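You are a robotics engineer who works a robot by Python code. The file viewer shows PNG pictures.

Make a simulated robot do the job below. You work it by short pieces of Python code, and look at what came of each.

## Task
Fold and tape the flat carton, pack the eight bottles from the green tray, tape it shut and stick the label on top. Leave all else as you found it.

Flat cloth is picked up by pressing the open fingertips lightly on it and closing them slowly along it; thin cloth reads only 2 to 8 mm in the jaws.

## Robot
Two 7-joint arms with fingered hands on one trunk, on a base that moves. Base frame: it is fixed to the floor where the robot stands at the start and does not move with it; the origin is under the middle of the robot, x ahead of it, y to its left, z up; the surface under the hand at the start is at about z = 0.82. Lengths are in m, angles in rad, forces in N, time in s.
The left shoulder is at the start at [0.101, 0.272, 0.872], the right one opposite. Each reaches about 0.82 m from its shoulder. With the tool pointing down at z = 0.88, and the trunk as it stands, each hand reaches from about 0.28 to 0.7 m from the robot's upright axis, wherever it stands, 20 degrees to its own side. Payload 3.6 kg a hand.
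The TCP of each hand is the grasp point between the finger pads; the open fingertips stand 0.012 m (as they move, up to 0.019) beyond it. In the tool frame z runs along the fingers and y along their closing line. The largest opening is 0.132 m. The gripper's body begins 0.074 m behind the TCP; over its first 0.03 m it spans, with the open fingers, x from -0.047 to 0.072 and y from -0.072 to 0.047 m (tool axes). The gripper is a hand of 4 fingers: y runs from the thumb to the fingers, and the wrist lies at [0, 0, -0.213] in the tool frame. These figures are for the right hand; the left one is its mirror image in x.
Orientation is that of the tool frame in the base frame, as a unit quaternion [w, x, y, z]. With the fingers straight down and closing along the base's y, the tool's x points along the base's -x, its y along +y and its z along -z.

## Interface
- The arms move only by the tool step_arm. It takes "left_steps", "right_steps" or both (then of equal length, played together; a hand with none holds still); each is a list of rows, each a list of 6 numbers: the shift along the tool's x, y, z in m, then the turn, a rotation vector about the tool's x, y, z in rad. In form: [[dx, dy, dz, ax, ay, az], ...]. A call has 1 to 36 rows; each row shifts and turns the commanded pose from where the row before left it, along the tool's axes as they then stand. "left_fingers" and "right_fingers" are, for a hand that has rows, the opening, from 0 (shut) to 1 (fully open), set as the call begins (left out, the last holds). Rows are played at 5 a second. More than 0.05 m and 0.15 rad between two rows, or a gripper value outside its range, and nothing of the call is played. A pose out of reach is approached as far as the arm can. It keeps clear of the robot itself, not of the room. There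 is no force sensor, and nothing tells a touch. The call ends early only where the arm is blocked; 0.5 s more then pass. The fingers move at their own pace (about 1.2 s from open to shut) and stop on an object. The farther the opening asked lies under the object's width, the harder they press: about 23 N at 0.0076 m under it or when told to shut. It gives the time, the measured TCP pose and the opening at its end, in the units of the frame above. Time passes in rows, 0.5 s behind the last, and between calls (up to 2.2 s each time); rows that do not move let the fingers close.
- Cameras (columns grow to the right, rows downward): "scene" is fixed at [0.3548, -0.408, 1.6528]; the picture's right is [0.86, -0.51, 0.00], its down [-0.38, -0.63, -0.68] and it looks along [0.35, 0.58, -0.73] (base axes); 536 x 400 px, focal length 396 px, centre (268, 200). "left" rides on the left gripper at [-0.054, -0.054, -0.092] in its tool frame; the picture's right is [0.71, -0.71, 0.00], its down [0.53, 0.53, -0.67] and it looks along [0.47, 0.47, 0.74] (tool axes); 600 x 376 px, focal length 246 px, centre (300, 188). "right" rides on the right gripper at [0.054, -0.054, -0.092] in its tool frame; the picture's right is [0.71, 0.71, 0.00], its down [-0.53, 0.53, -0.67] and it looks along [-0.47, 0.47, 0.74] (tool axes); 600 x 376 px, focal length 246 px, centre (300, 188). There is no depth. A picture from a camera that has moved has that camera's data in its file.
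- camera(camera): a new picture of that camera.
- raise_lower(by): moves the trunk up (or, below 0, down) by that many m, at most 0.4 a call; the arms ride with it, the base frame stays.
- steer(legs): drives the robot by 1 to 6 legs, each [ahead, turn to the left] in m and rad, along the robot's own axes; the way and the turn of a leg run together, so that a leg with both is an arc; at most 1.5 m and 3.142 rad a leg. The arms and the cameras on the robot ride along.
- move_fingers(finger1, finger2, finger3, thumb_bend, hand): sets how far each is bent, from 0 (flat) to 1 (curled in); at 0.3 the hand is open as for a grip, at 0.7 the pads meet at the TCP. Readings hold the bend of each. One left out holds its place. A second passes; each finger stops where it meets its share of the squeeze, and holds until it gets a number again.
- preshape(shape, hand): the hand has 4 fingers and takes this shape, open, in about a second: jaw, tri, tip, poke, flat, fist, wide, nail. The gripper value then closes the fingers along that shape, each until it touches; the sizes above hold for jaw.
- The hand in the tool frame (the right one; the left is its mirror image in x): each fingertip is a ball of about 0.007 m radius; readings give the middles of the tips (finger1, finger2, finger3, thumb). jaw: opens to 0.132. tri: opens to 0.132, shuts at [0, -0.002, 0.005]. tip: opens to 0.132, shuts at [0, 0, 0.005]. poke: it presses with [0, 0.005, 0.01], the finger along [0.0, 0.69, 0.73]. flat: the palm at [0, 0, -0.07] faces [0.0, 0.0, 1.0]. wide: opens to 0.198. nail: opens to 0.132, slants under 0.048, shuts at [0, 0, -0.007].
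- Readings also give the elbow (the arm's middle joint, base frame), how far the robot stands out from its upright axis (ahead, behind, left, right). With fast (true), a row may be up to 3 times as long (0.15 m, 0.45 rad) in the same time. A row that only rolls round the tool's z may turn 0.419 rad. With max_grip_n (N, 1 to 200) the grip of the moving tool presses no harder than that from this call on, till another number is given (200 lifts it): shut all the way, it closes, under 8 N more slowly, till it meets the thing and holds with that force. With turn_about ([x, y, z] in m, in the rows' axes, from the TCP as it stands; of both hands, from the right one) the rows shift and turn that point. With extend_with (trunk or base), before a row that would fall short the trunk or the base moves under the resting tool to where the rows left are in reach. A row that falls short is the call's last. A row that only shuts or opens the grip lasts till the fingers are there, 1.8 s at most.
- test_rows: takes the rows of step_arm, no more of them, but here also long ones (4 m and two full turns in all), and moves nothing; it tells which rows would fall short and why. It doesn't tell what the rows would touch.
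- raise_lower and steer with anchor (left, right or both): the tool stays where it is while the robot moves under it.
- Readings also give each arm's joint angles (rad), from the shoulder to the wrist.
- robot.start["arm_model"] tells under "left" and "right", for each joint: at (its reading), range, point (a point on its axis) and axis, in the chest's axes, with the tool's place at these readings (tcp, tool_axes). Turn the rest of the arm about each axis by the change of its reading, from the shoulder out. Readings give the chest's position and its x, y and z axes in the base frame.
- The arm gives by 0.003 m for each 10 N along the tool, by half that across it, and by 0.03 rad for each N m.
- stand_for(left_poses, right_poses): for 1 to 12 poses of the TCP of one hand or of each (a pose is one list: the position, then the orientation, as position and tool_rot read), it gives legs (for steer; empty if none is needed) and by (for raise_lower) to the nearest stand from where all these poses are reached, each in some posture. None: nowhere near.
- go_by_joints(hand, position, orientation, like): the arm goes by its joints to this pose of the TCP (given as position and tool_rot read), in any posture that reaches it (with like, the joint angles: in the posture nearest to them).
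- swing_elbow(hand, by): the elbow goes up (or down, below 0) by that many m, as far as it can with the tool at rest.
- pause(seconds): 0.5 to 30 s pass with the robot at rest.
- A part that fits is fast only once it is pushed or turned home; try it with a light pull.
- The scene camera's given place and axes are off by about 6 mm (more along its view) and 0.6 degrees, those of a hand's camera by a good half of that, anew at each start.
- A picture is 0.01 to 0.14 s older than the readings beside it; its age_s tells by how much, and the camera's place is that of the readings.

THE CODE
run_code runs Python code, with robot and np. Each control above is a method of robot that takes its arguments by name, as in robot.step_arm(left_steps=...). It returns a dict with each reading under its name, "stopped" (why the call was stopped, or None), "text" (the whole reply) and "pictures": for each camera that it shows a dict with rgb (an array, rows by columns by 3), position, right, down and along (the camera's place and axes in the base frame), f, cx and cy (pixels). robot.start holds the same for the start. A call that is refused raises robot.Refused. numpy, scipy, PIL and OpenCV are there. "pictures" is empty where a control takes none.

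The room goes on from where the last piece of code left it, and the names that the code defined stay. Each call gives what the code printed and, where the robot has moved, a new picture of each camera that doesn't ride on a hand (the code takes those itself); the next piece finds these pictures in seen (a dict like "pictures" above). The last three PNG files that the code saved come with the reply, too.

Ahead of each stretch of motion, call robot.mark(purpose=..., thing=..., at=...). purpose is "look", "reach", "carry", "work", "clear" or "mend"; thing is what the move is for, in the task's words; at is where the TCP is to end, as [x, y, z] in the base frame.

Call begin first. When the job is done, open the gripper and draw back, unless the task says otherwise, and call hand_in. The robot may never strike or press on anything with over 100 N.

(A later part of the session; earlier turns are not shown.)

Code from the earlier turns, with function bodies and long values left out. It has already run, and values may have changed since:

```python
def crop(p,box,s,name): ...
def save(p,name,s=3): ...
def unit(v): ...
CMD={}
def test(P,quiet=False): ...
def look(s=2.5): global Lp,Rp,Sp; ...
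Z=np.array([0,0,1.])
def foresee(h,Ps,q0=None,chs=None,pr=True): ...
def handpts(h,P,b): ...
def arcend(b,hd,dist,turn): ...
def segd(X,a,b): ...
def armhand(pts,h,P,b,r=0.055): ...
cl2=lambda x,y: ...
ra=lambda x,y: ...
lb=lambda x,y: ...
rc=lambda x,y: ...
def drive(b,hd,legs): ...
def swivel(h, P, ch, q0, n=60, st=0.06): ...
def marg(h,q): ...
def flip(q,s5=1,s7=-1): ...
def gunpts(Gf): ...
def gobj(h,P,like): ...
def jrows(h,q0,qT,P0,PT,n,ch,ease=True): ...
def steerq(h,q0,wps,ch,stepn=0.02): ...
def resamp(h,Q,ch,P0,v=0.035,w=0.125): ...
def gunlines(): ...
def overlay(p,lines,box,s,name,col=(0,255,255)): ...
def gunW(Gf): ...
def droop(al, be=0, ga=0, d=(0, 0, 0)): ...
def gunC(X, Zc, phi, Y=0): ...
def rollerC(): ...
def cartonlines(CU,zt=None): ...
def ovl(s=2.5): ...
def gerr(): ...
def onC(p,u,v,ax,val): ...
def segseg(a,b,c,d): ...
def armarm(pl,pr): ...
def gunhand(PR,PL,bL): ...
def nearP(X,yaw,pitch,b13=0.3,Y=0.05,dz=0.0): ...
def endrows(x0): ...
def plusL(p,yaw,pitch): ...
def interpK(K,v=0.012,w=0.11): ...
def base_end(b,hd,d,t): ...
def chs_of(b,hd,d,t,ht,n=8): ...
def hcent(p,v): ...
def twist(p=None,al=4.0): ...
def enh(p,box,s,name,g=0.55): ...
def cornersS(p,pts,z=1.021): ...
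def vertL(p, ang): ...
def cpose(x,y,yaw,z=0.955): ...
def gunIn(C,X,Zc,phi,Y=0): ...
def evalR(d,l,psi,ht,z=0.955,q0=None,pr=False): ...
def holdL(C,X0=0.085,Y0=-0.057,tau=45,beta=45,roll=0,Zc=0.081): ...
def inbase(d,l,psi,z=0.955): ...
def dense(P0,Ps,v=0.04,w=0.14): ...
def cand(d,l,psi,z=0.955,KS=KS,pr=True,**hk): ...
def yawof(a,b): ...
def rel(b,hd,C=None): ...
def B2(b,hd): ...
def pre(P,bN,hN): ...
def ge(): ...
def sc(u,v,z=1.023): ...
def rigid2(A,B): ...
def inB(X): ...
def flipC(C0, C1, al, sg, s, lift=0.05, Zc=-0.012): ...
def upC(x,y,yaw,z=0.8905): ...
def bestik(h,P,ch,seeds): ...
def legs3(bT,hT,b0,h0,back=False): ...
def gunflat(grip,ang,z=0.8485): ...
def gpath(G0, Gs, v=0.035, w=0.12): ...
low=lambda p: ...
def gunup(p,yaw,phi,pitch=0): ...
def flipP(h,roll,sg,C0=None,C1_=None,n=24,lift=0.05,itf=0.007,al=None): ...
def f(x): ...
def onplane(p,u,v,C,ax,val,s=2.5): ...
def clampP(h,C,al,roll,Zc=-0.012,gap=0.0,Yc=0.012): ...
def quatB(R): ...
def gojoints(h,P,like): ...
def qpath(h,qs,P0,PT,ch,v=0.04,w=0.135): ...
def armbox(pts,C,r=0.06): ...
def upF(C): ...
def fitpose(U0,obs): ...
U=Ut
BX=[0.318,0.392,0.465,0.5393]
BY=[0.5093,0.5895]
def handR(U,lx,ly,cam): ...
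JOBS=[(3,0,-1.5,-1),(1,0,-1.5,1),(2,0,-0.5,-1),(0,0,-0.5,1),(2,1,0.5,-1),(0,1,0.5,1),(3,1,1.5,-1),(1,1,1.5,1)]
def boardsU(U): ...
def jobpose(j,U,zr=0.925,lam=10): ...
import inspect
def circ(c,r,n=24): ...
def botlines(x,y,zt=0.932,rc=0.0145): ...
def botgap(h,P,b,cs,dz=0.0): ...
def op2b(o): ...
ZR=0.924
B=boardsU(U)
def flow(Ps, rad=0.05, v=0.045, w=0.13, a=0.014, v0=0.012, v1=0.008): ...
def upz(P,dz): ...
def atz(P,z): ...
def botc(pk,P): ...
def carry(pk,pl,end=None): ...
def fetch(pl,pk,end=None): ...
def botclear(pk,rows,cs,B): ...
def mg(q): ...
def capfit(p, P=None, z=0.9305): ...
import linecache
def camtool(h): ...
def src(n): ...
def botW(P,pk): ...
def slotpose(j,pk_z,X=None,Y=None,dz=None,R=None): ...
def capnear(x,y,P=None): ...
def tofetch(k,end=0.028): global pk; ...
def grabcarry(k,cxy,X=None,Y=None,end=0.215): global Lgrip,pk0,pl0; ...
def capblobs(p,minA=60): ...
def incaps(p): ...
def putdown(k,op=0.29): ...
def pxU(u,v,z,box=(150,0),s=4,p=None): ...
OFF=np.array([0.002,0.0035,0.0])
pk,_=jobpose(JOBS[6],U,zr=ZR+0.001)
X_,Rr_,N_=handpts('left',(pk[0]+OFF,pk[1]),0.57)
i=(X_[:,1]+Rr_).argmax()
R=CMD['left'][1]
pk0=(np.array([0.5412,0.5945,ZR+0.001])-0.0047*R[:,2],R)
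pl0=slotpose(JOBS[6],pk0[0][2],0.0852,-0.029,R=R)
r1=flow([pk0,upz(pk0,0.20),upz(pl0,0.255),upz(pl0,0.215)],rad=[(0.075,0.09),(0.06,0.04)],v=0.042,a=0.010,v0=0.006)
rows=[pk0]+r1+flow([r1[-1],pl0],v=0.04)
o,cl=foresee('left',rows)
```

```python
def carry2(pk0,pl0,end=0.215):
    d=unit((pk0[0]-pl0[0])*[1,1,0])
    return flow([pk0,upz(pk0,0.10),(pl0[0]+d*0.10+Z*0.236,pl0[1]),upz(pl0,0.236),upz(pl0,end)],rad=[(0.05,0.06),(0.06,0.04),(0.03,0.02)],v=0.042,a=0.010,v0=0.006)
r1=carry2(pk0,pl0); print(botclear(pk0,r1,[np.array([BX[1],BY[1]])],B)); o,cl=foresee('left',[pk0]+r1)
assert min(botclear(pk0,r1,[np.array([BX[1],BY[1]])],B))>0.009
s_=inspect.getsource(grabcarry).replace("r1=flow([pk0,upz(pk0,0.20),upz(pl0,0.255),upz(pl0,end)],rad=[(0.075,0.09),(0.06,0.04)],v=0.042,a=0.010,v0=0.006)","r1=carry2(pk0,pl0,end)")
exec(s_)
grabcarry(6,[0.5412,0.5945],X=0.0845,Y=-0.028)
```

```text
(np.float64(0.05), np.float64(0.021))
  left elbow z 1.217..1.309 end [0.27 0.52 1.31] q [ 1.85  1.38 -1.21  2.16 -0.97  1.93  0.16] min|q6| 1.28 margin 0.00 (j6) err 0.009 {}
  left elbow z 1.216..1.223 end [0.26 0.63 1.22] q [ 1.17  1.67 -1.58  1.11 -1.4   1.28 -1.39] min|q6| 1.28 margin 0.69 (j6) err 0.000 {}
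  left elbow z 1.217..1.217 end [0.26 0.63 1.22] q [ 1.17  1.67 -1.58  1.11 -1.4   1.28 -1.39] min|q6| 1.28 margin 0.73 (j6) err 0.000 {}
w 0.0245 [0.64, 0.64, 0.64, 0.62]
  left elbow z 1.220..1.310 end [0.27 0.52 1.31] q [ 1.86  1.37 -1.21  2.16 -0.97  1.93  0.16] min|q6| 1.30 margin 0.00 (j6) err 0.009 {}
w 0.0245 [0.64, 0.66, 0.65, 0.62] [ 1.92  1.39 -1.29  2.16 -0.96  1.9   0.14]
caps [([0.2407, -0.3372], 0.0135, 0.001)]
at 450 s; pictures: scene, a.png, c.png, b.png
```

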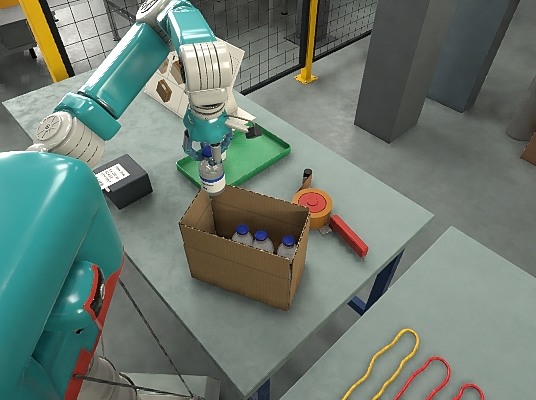

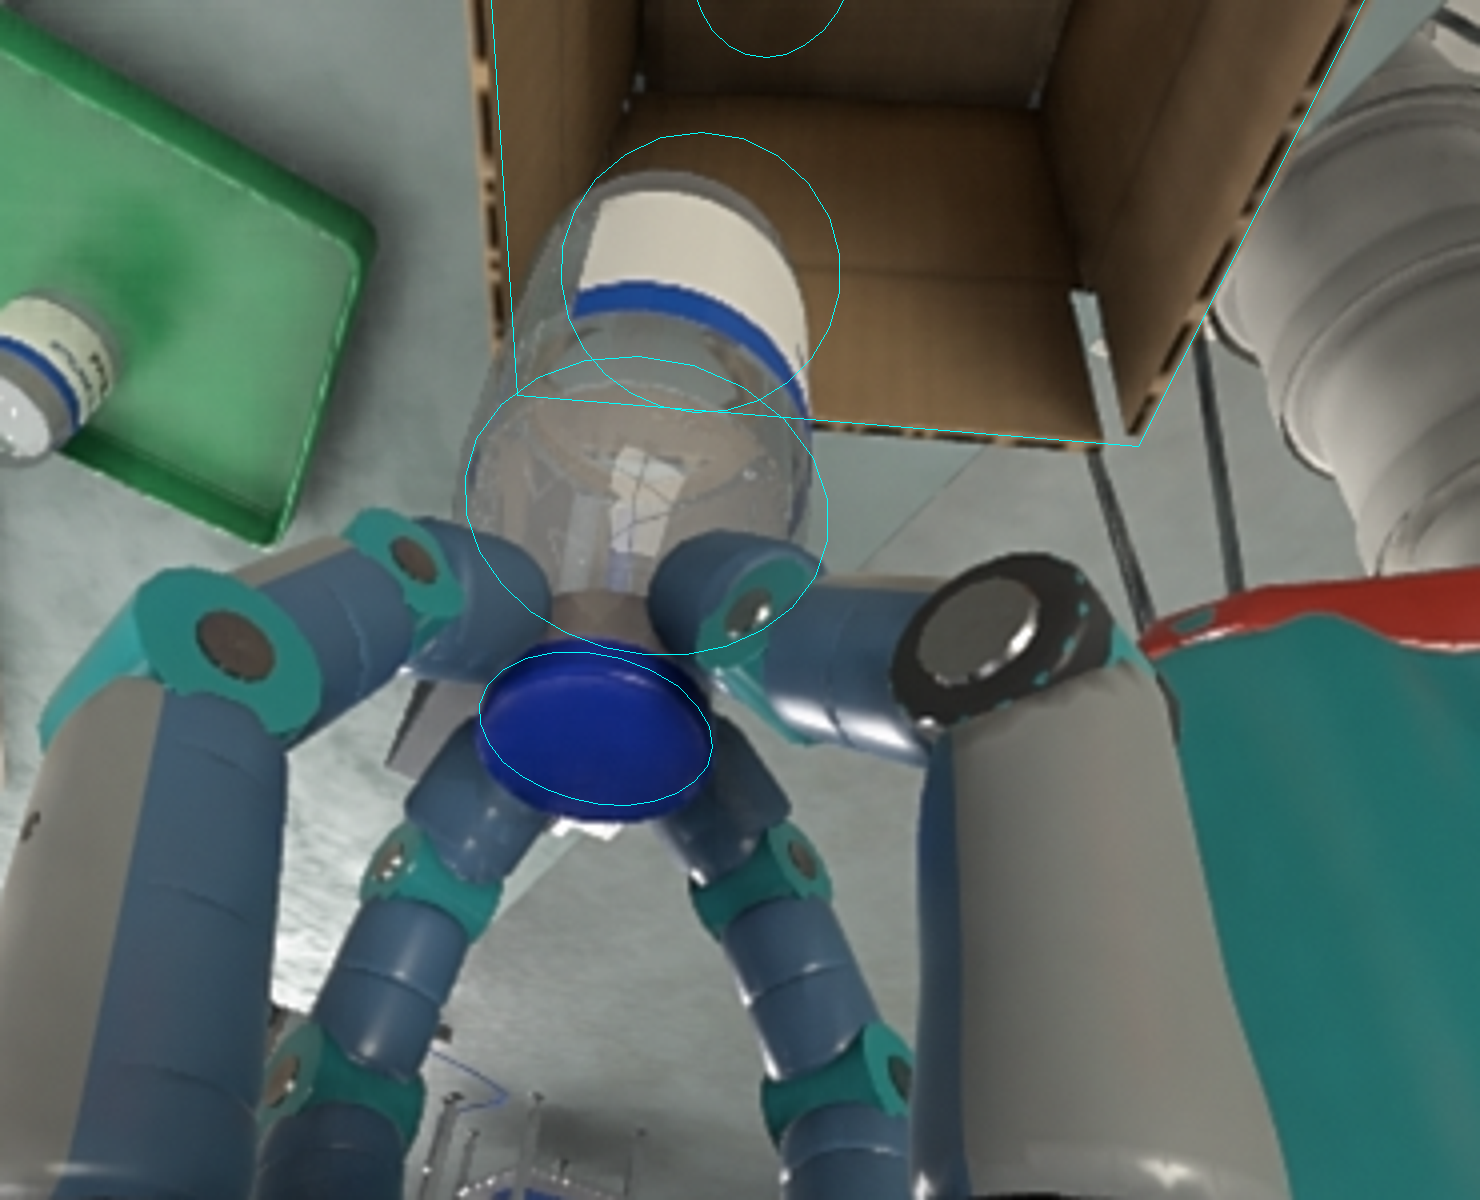

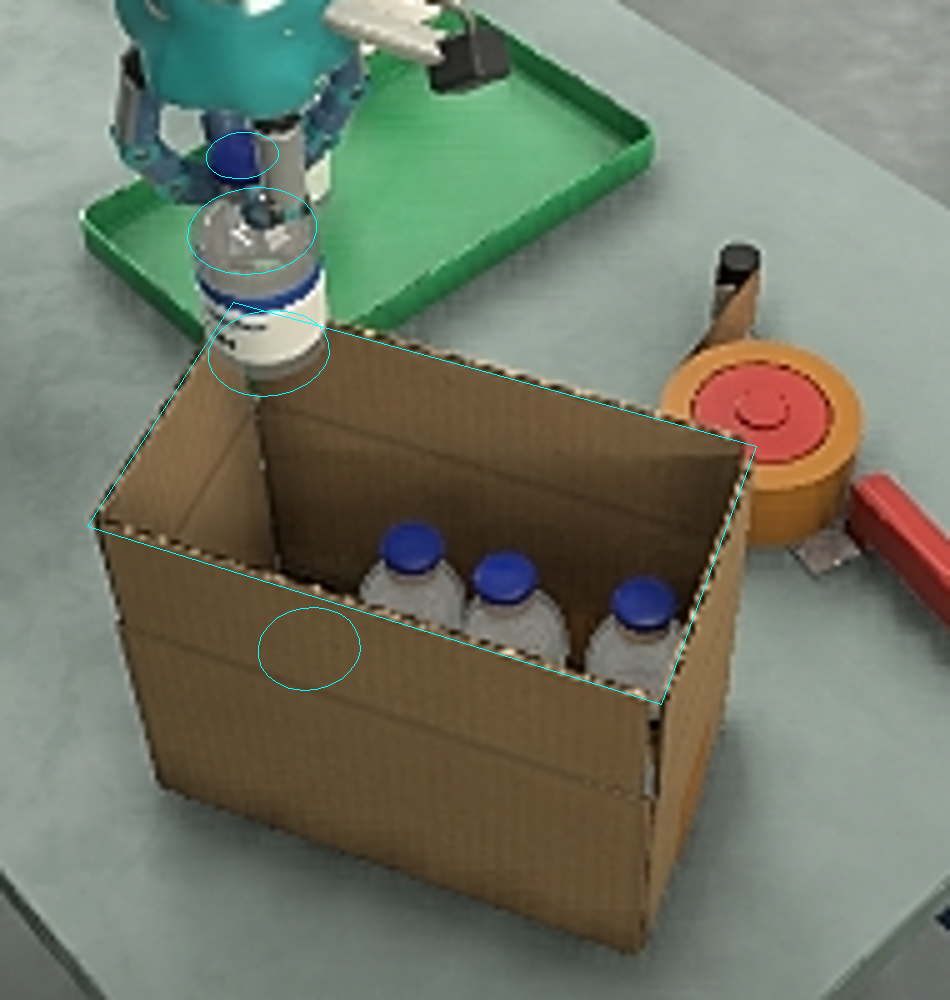

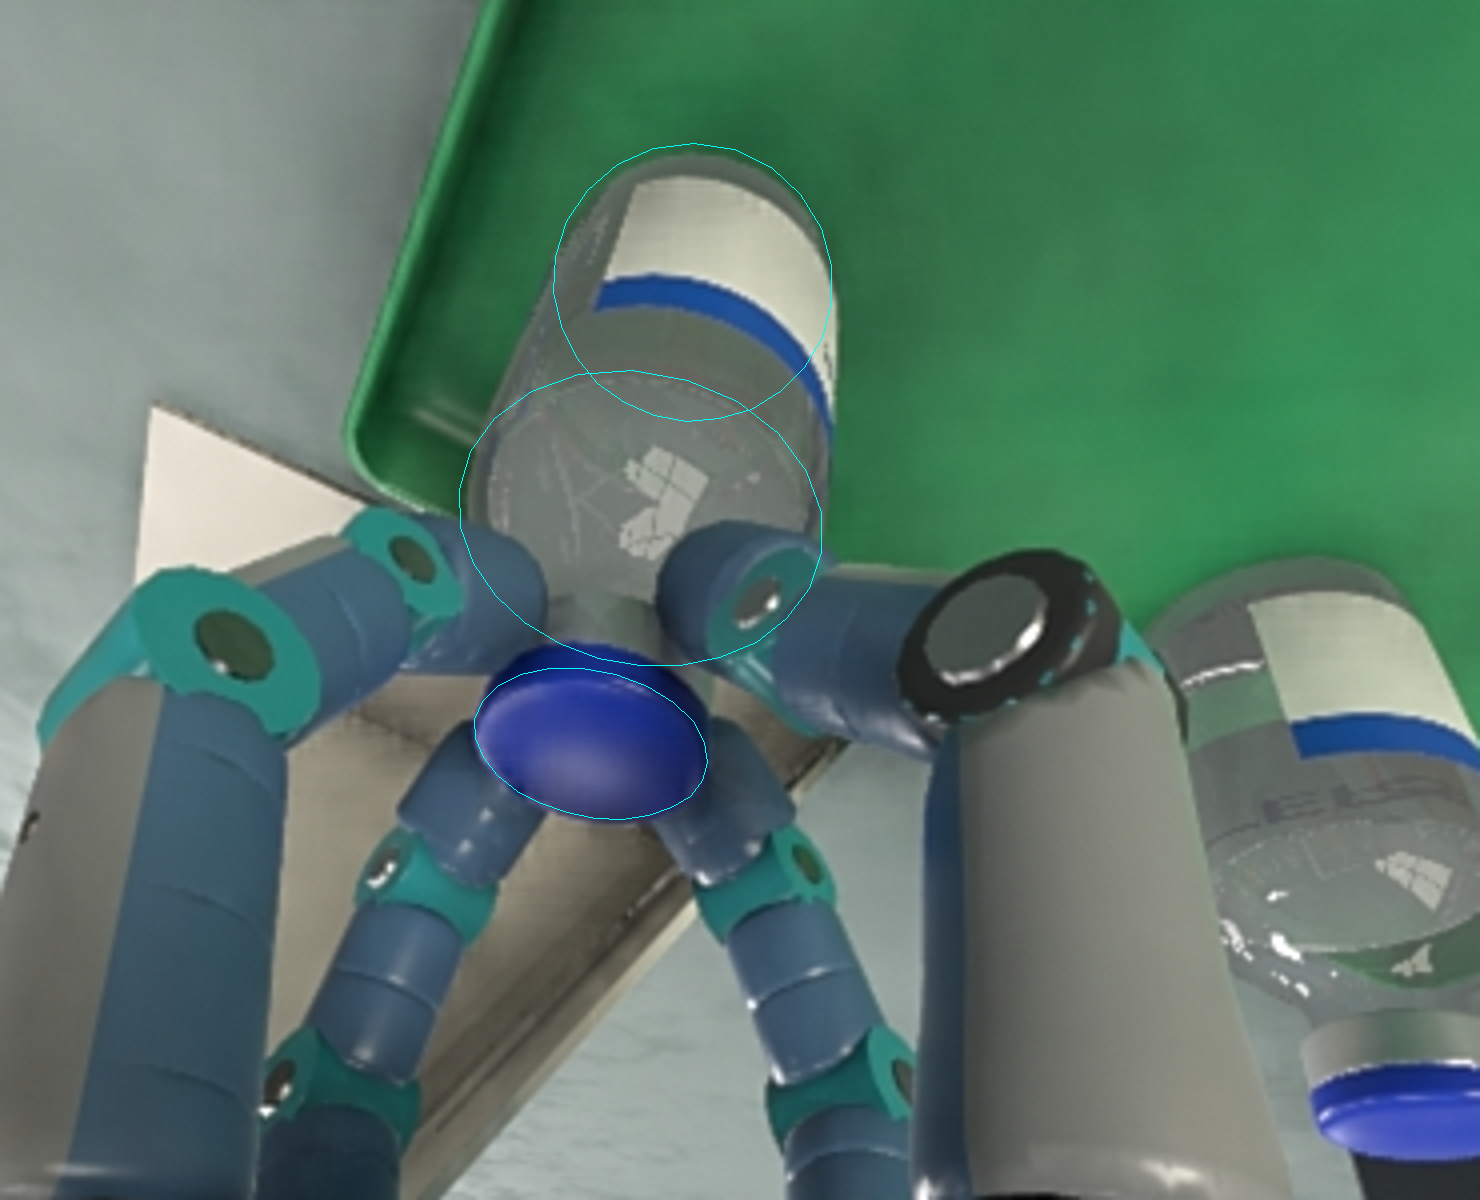

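```python
pl0=slotpose(JOBS[6],pk0[0][2],X=0.0828,Y=-0.029,R=pl0[1],dz=0.005)
putdown(6,op=0.30)
OFF=np.array([0.003,0.0012,0.0])
res,p=tofetch(7)
look(); crop(Sp,(170,70,340,320),4.5,'c.png'); save(Lp,'a.png',2); save(Sp,'b.png',1)
```

```text
left elbow z 1.218..1.311 end [0.3  0.5  1.22] q [ 1.46  1.27 -1.5   2.35 -1.53  1.54  0.28] min|q6| 1.54 margin 0.13 (j6) err 0.000 {}
err [ 0.9 -0.3 -1.4] [-0.     0.003  0.002] 0.0246
  left elbow z 1.225..1.225 end [0.3  0.5  1.22] q [ 1.49  1.27 -1.54  2.35 -1.53  1.51  0.28] min|q6| 1.51 margin 0.16 (j4) err 0.000 {}
0.0386
  left elbow z 1.231..1.288 end [0.2  0.69 1.26] q [ 1.26  1.98 -1.67  1.57 -1.15  1.43 -1.37] min|q6| 1.43 margin 0.16 (j4) err 0.000 {'card': 0.042}
cap (np.float64(0.004127851346338197), array([0.3915, 0.5928]), np.float64(0.014420080990763457), np.float64(0.000797794497543028)) model [0.395  0.5907 0.925 ]
at 457 s; pictures: scene, c.png, a.png, b.png
```

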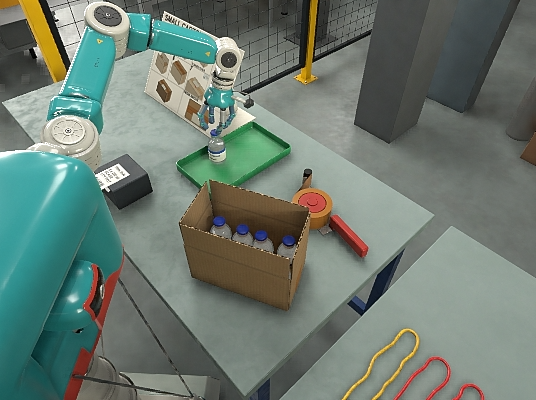

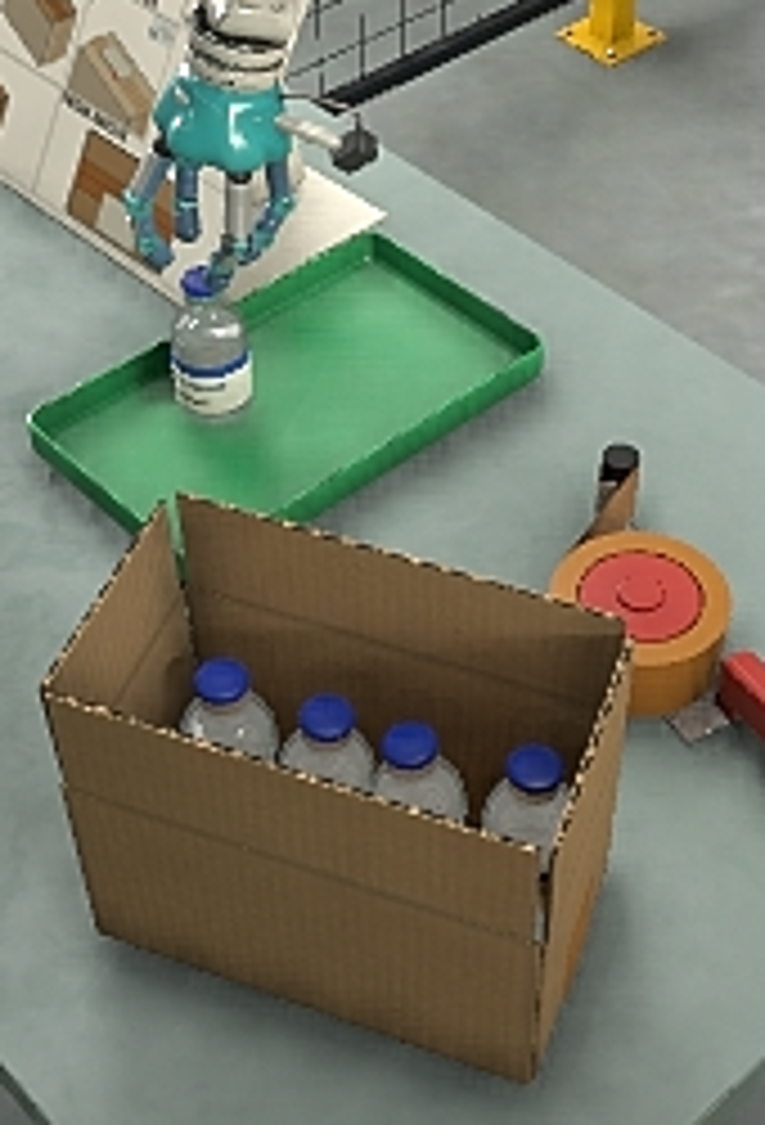

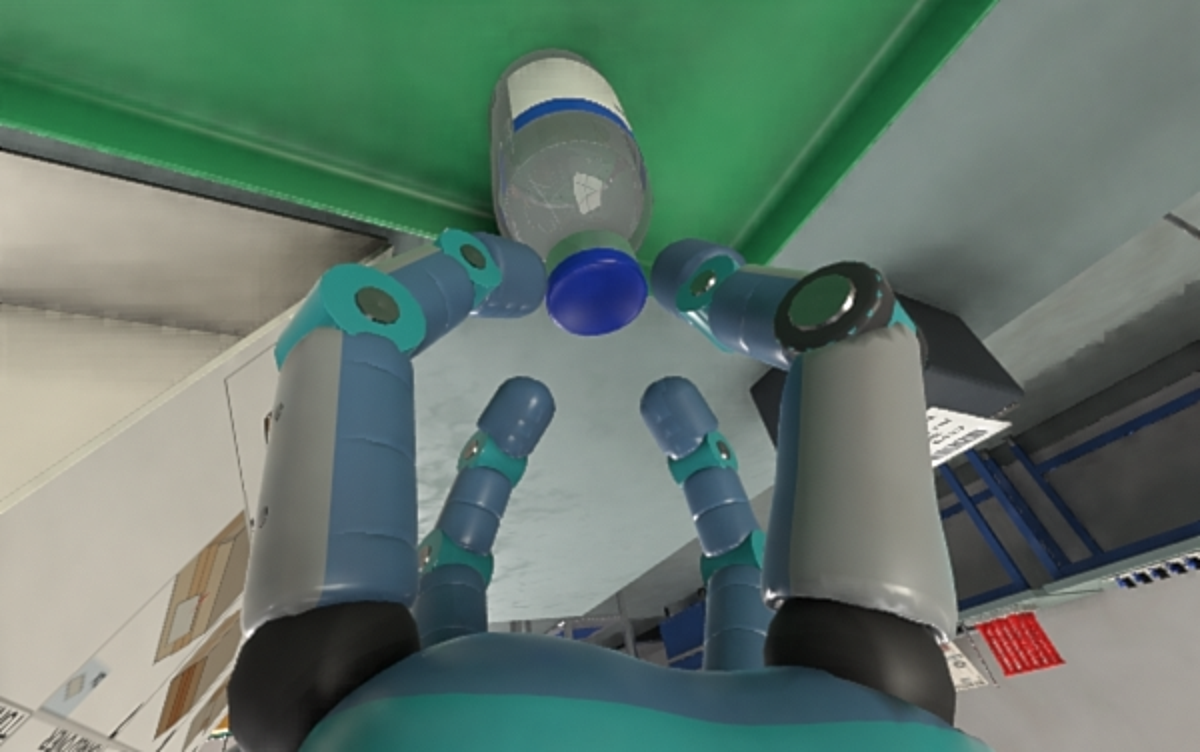

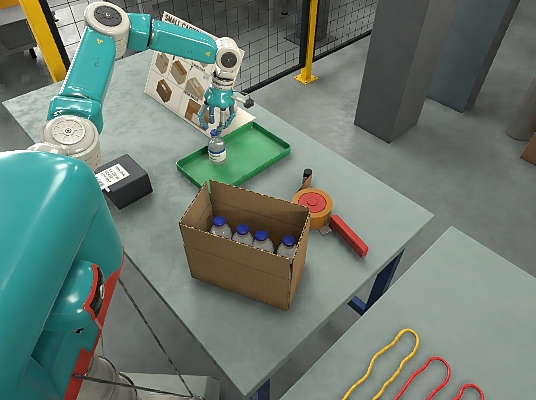

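```python
R=CMD['left'][1]; pk0=(np.array([0.392,0.5922,ZR+0.001])-0.0047*R[:,2],R)
pl0=slotpose(JOBS[7],pk0[0][2],0.083,0.029,R=R)
r1=carry2(pk0,pl0); bc=botclear(pk0,r1,[],B); print(bc); assert min(bc)>0.009
assert test({'left':[pk0]+r1+flow([r1[-1],pl0],v=0.04)})
grabcarry(7,[0.392,0.5922],X=0.083,Y=0.029)
```

```text
(9, np.float64(0.021))
24 rows; every row is in reach
left fingertips at the last pose, as now bent (base frame): [[0.555, 0.122, 0.921], [0.533, 0.152, 0.927], [0.505, 0.129, 0.934], [0.526, 0.1, 0.927]]
  left elbow z 1.256..1.259 end [0.2  0.69 1.26] q [ 1.24  1.96 -1.73  1.58 -1.15  1.34 -1.38] min|q6| 1.34 margin 0.59 (j2) err 0.000 {'card': 0.039}
  left elbow z 1.256..1.256 end [0.2  0.69 1.26] q [ 1.25  1.96 -1.74  1.58 -1.15  1.34 -1.38] min|q6| 1.34 margin 0.61 (j2) err 0.000 {'card': 0.039}
w 0.0228 [0.63, 0.64, 0.64, 0.63]
  left elbow z 1.258..1.293 end [0.28 0.53 1.29] q [ 1.72  1.38 -1.08  2.14 -0.8   1.72  0.14] min|q6| 1.38 margin 0.13 (j6) err 0.000 {'card': 0.039}
w 0.0217 [0.64, 0.64, 0.65, 0.64] [ 1.9   1.42 -1.29  2.14 -0.76  1.66  0.06]
caps [([0.0856, -0.0323], 0.0137, 0.0004)]
at 463 s; pictures: scene, a.png, c.png, b.png
```

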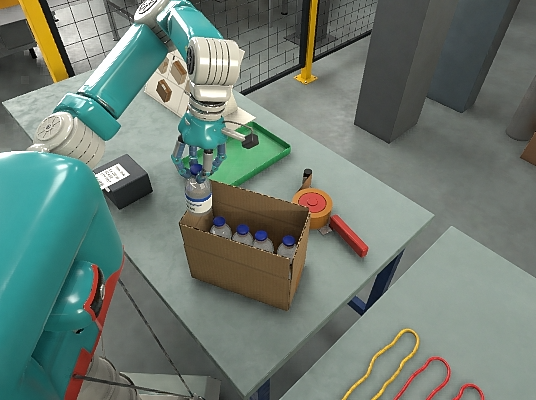

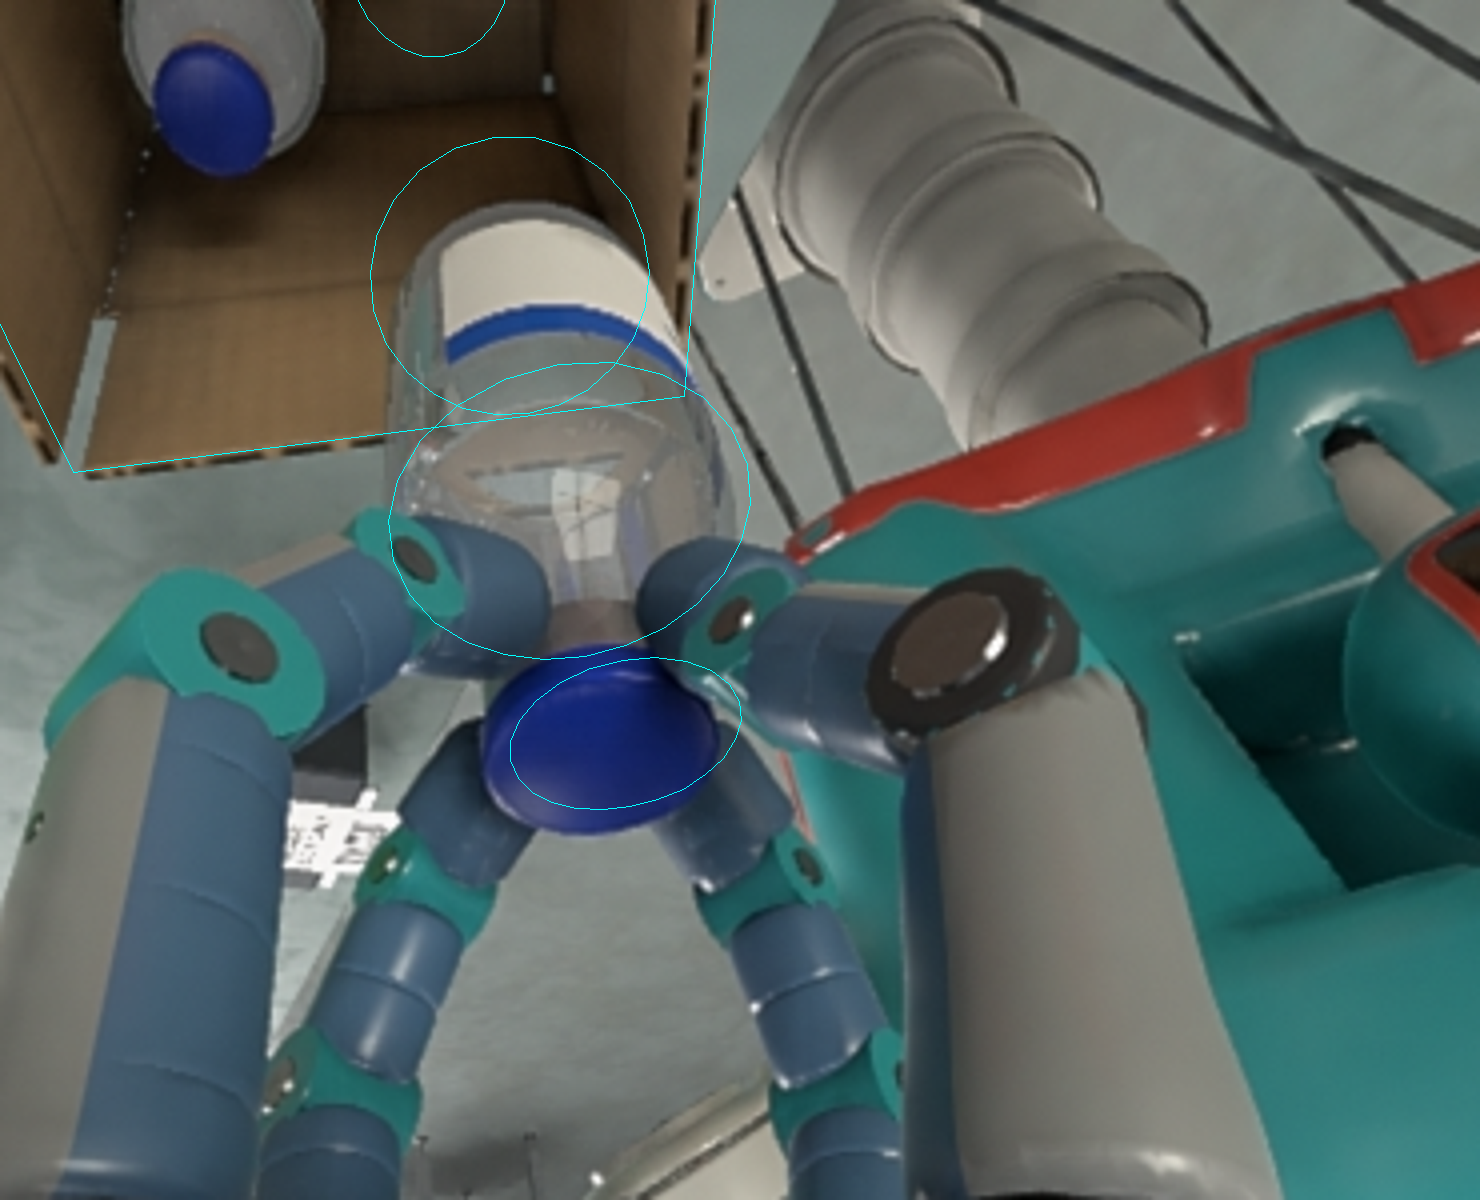

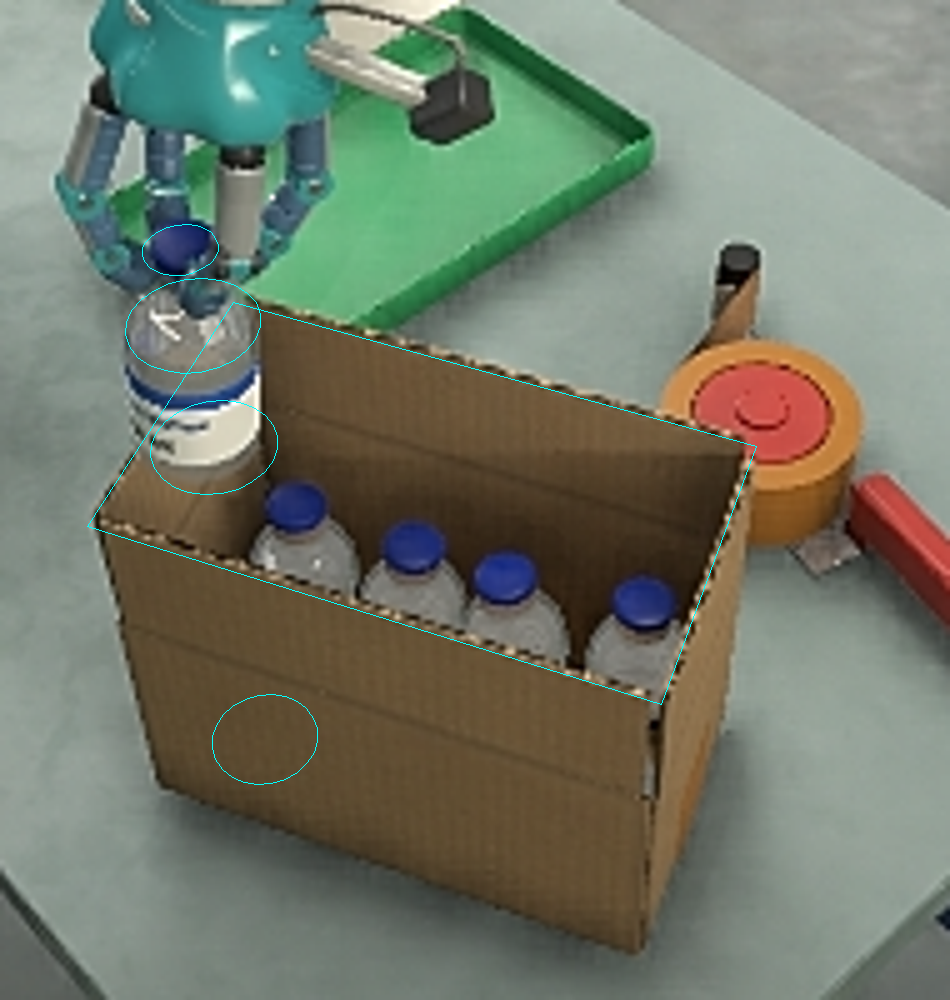

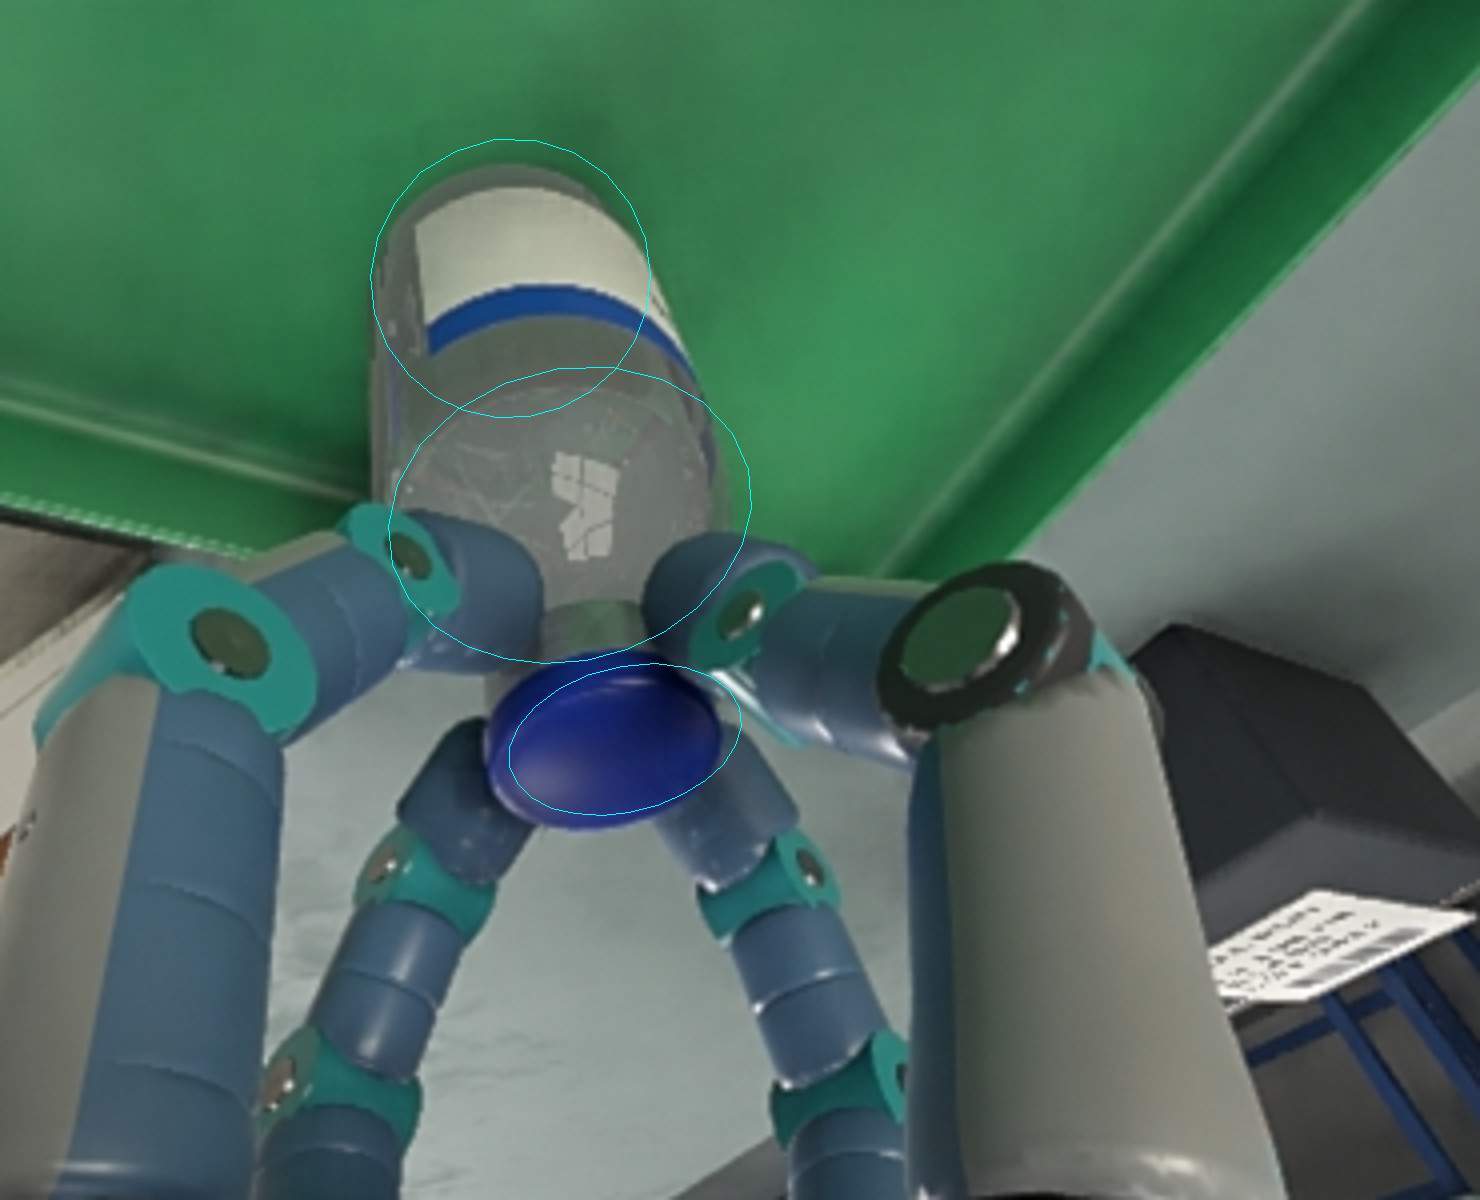

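```python
pl0=slotpose(JOBS[7],pk0[0][2],X=0.081,Y=0.029,R=pl0[1],dz=0.0045)
putdown(7,op=0.31)
look()
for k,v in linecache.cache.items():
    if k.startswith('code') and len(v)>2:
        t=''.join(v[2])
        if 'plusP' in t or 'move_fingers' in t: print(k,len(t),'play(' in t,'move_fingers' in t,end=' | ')
```

```text
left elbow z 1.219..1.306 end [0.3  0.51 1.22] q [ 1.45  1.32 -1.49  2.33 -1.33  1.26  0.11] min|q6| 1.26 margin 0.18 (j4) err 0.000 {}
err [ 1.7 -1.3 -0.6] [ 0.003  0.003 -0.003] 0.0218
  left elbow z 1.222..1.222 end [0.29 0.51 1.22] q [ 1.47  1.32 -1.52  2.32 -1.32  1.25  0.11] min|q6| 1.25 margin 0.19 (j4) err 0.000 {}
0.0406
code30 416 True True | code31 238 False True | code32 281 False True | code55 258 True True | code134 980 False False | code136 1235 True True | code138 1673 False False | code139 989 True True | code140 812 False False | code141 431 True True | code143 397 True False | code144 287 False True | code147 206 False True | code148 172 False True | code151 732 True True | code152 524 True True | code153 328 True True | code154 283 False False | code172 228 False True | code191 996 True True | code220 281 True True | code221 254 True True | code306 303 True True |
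at 467 s; pictures: scene, a.png, b.png, c.png
```

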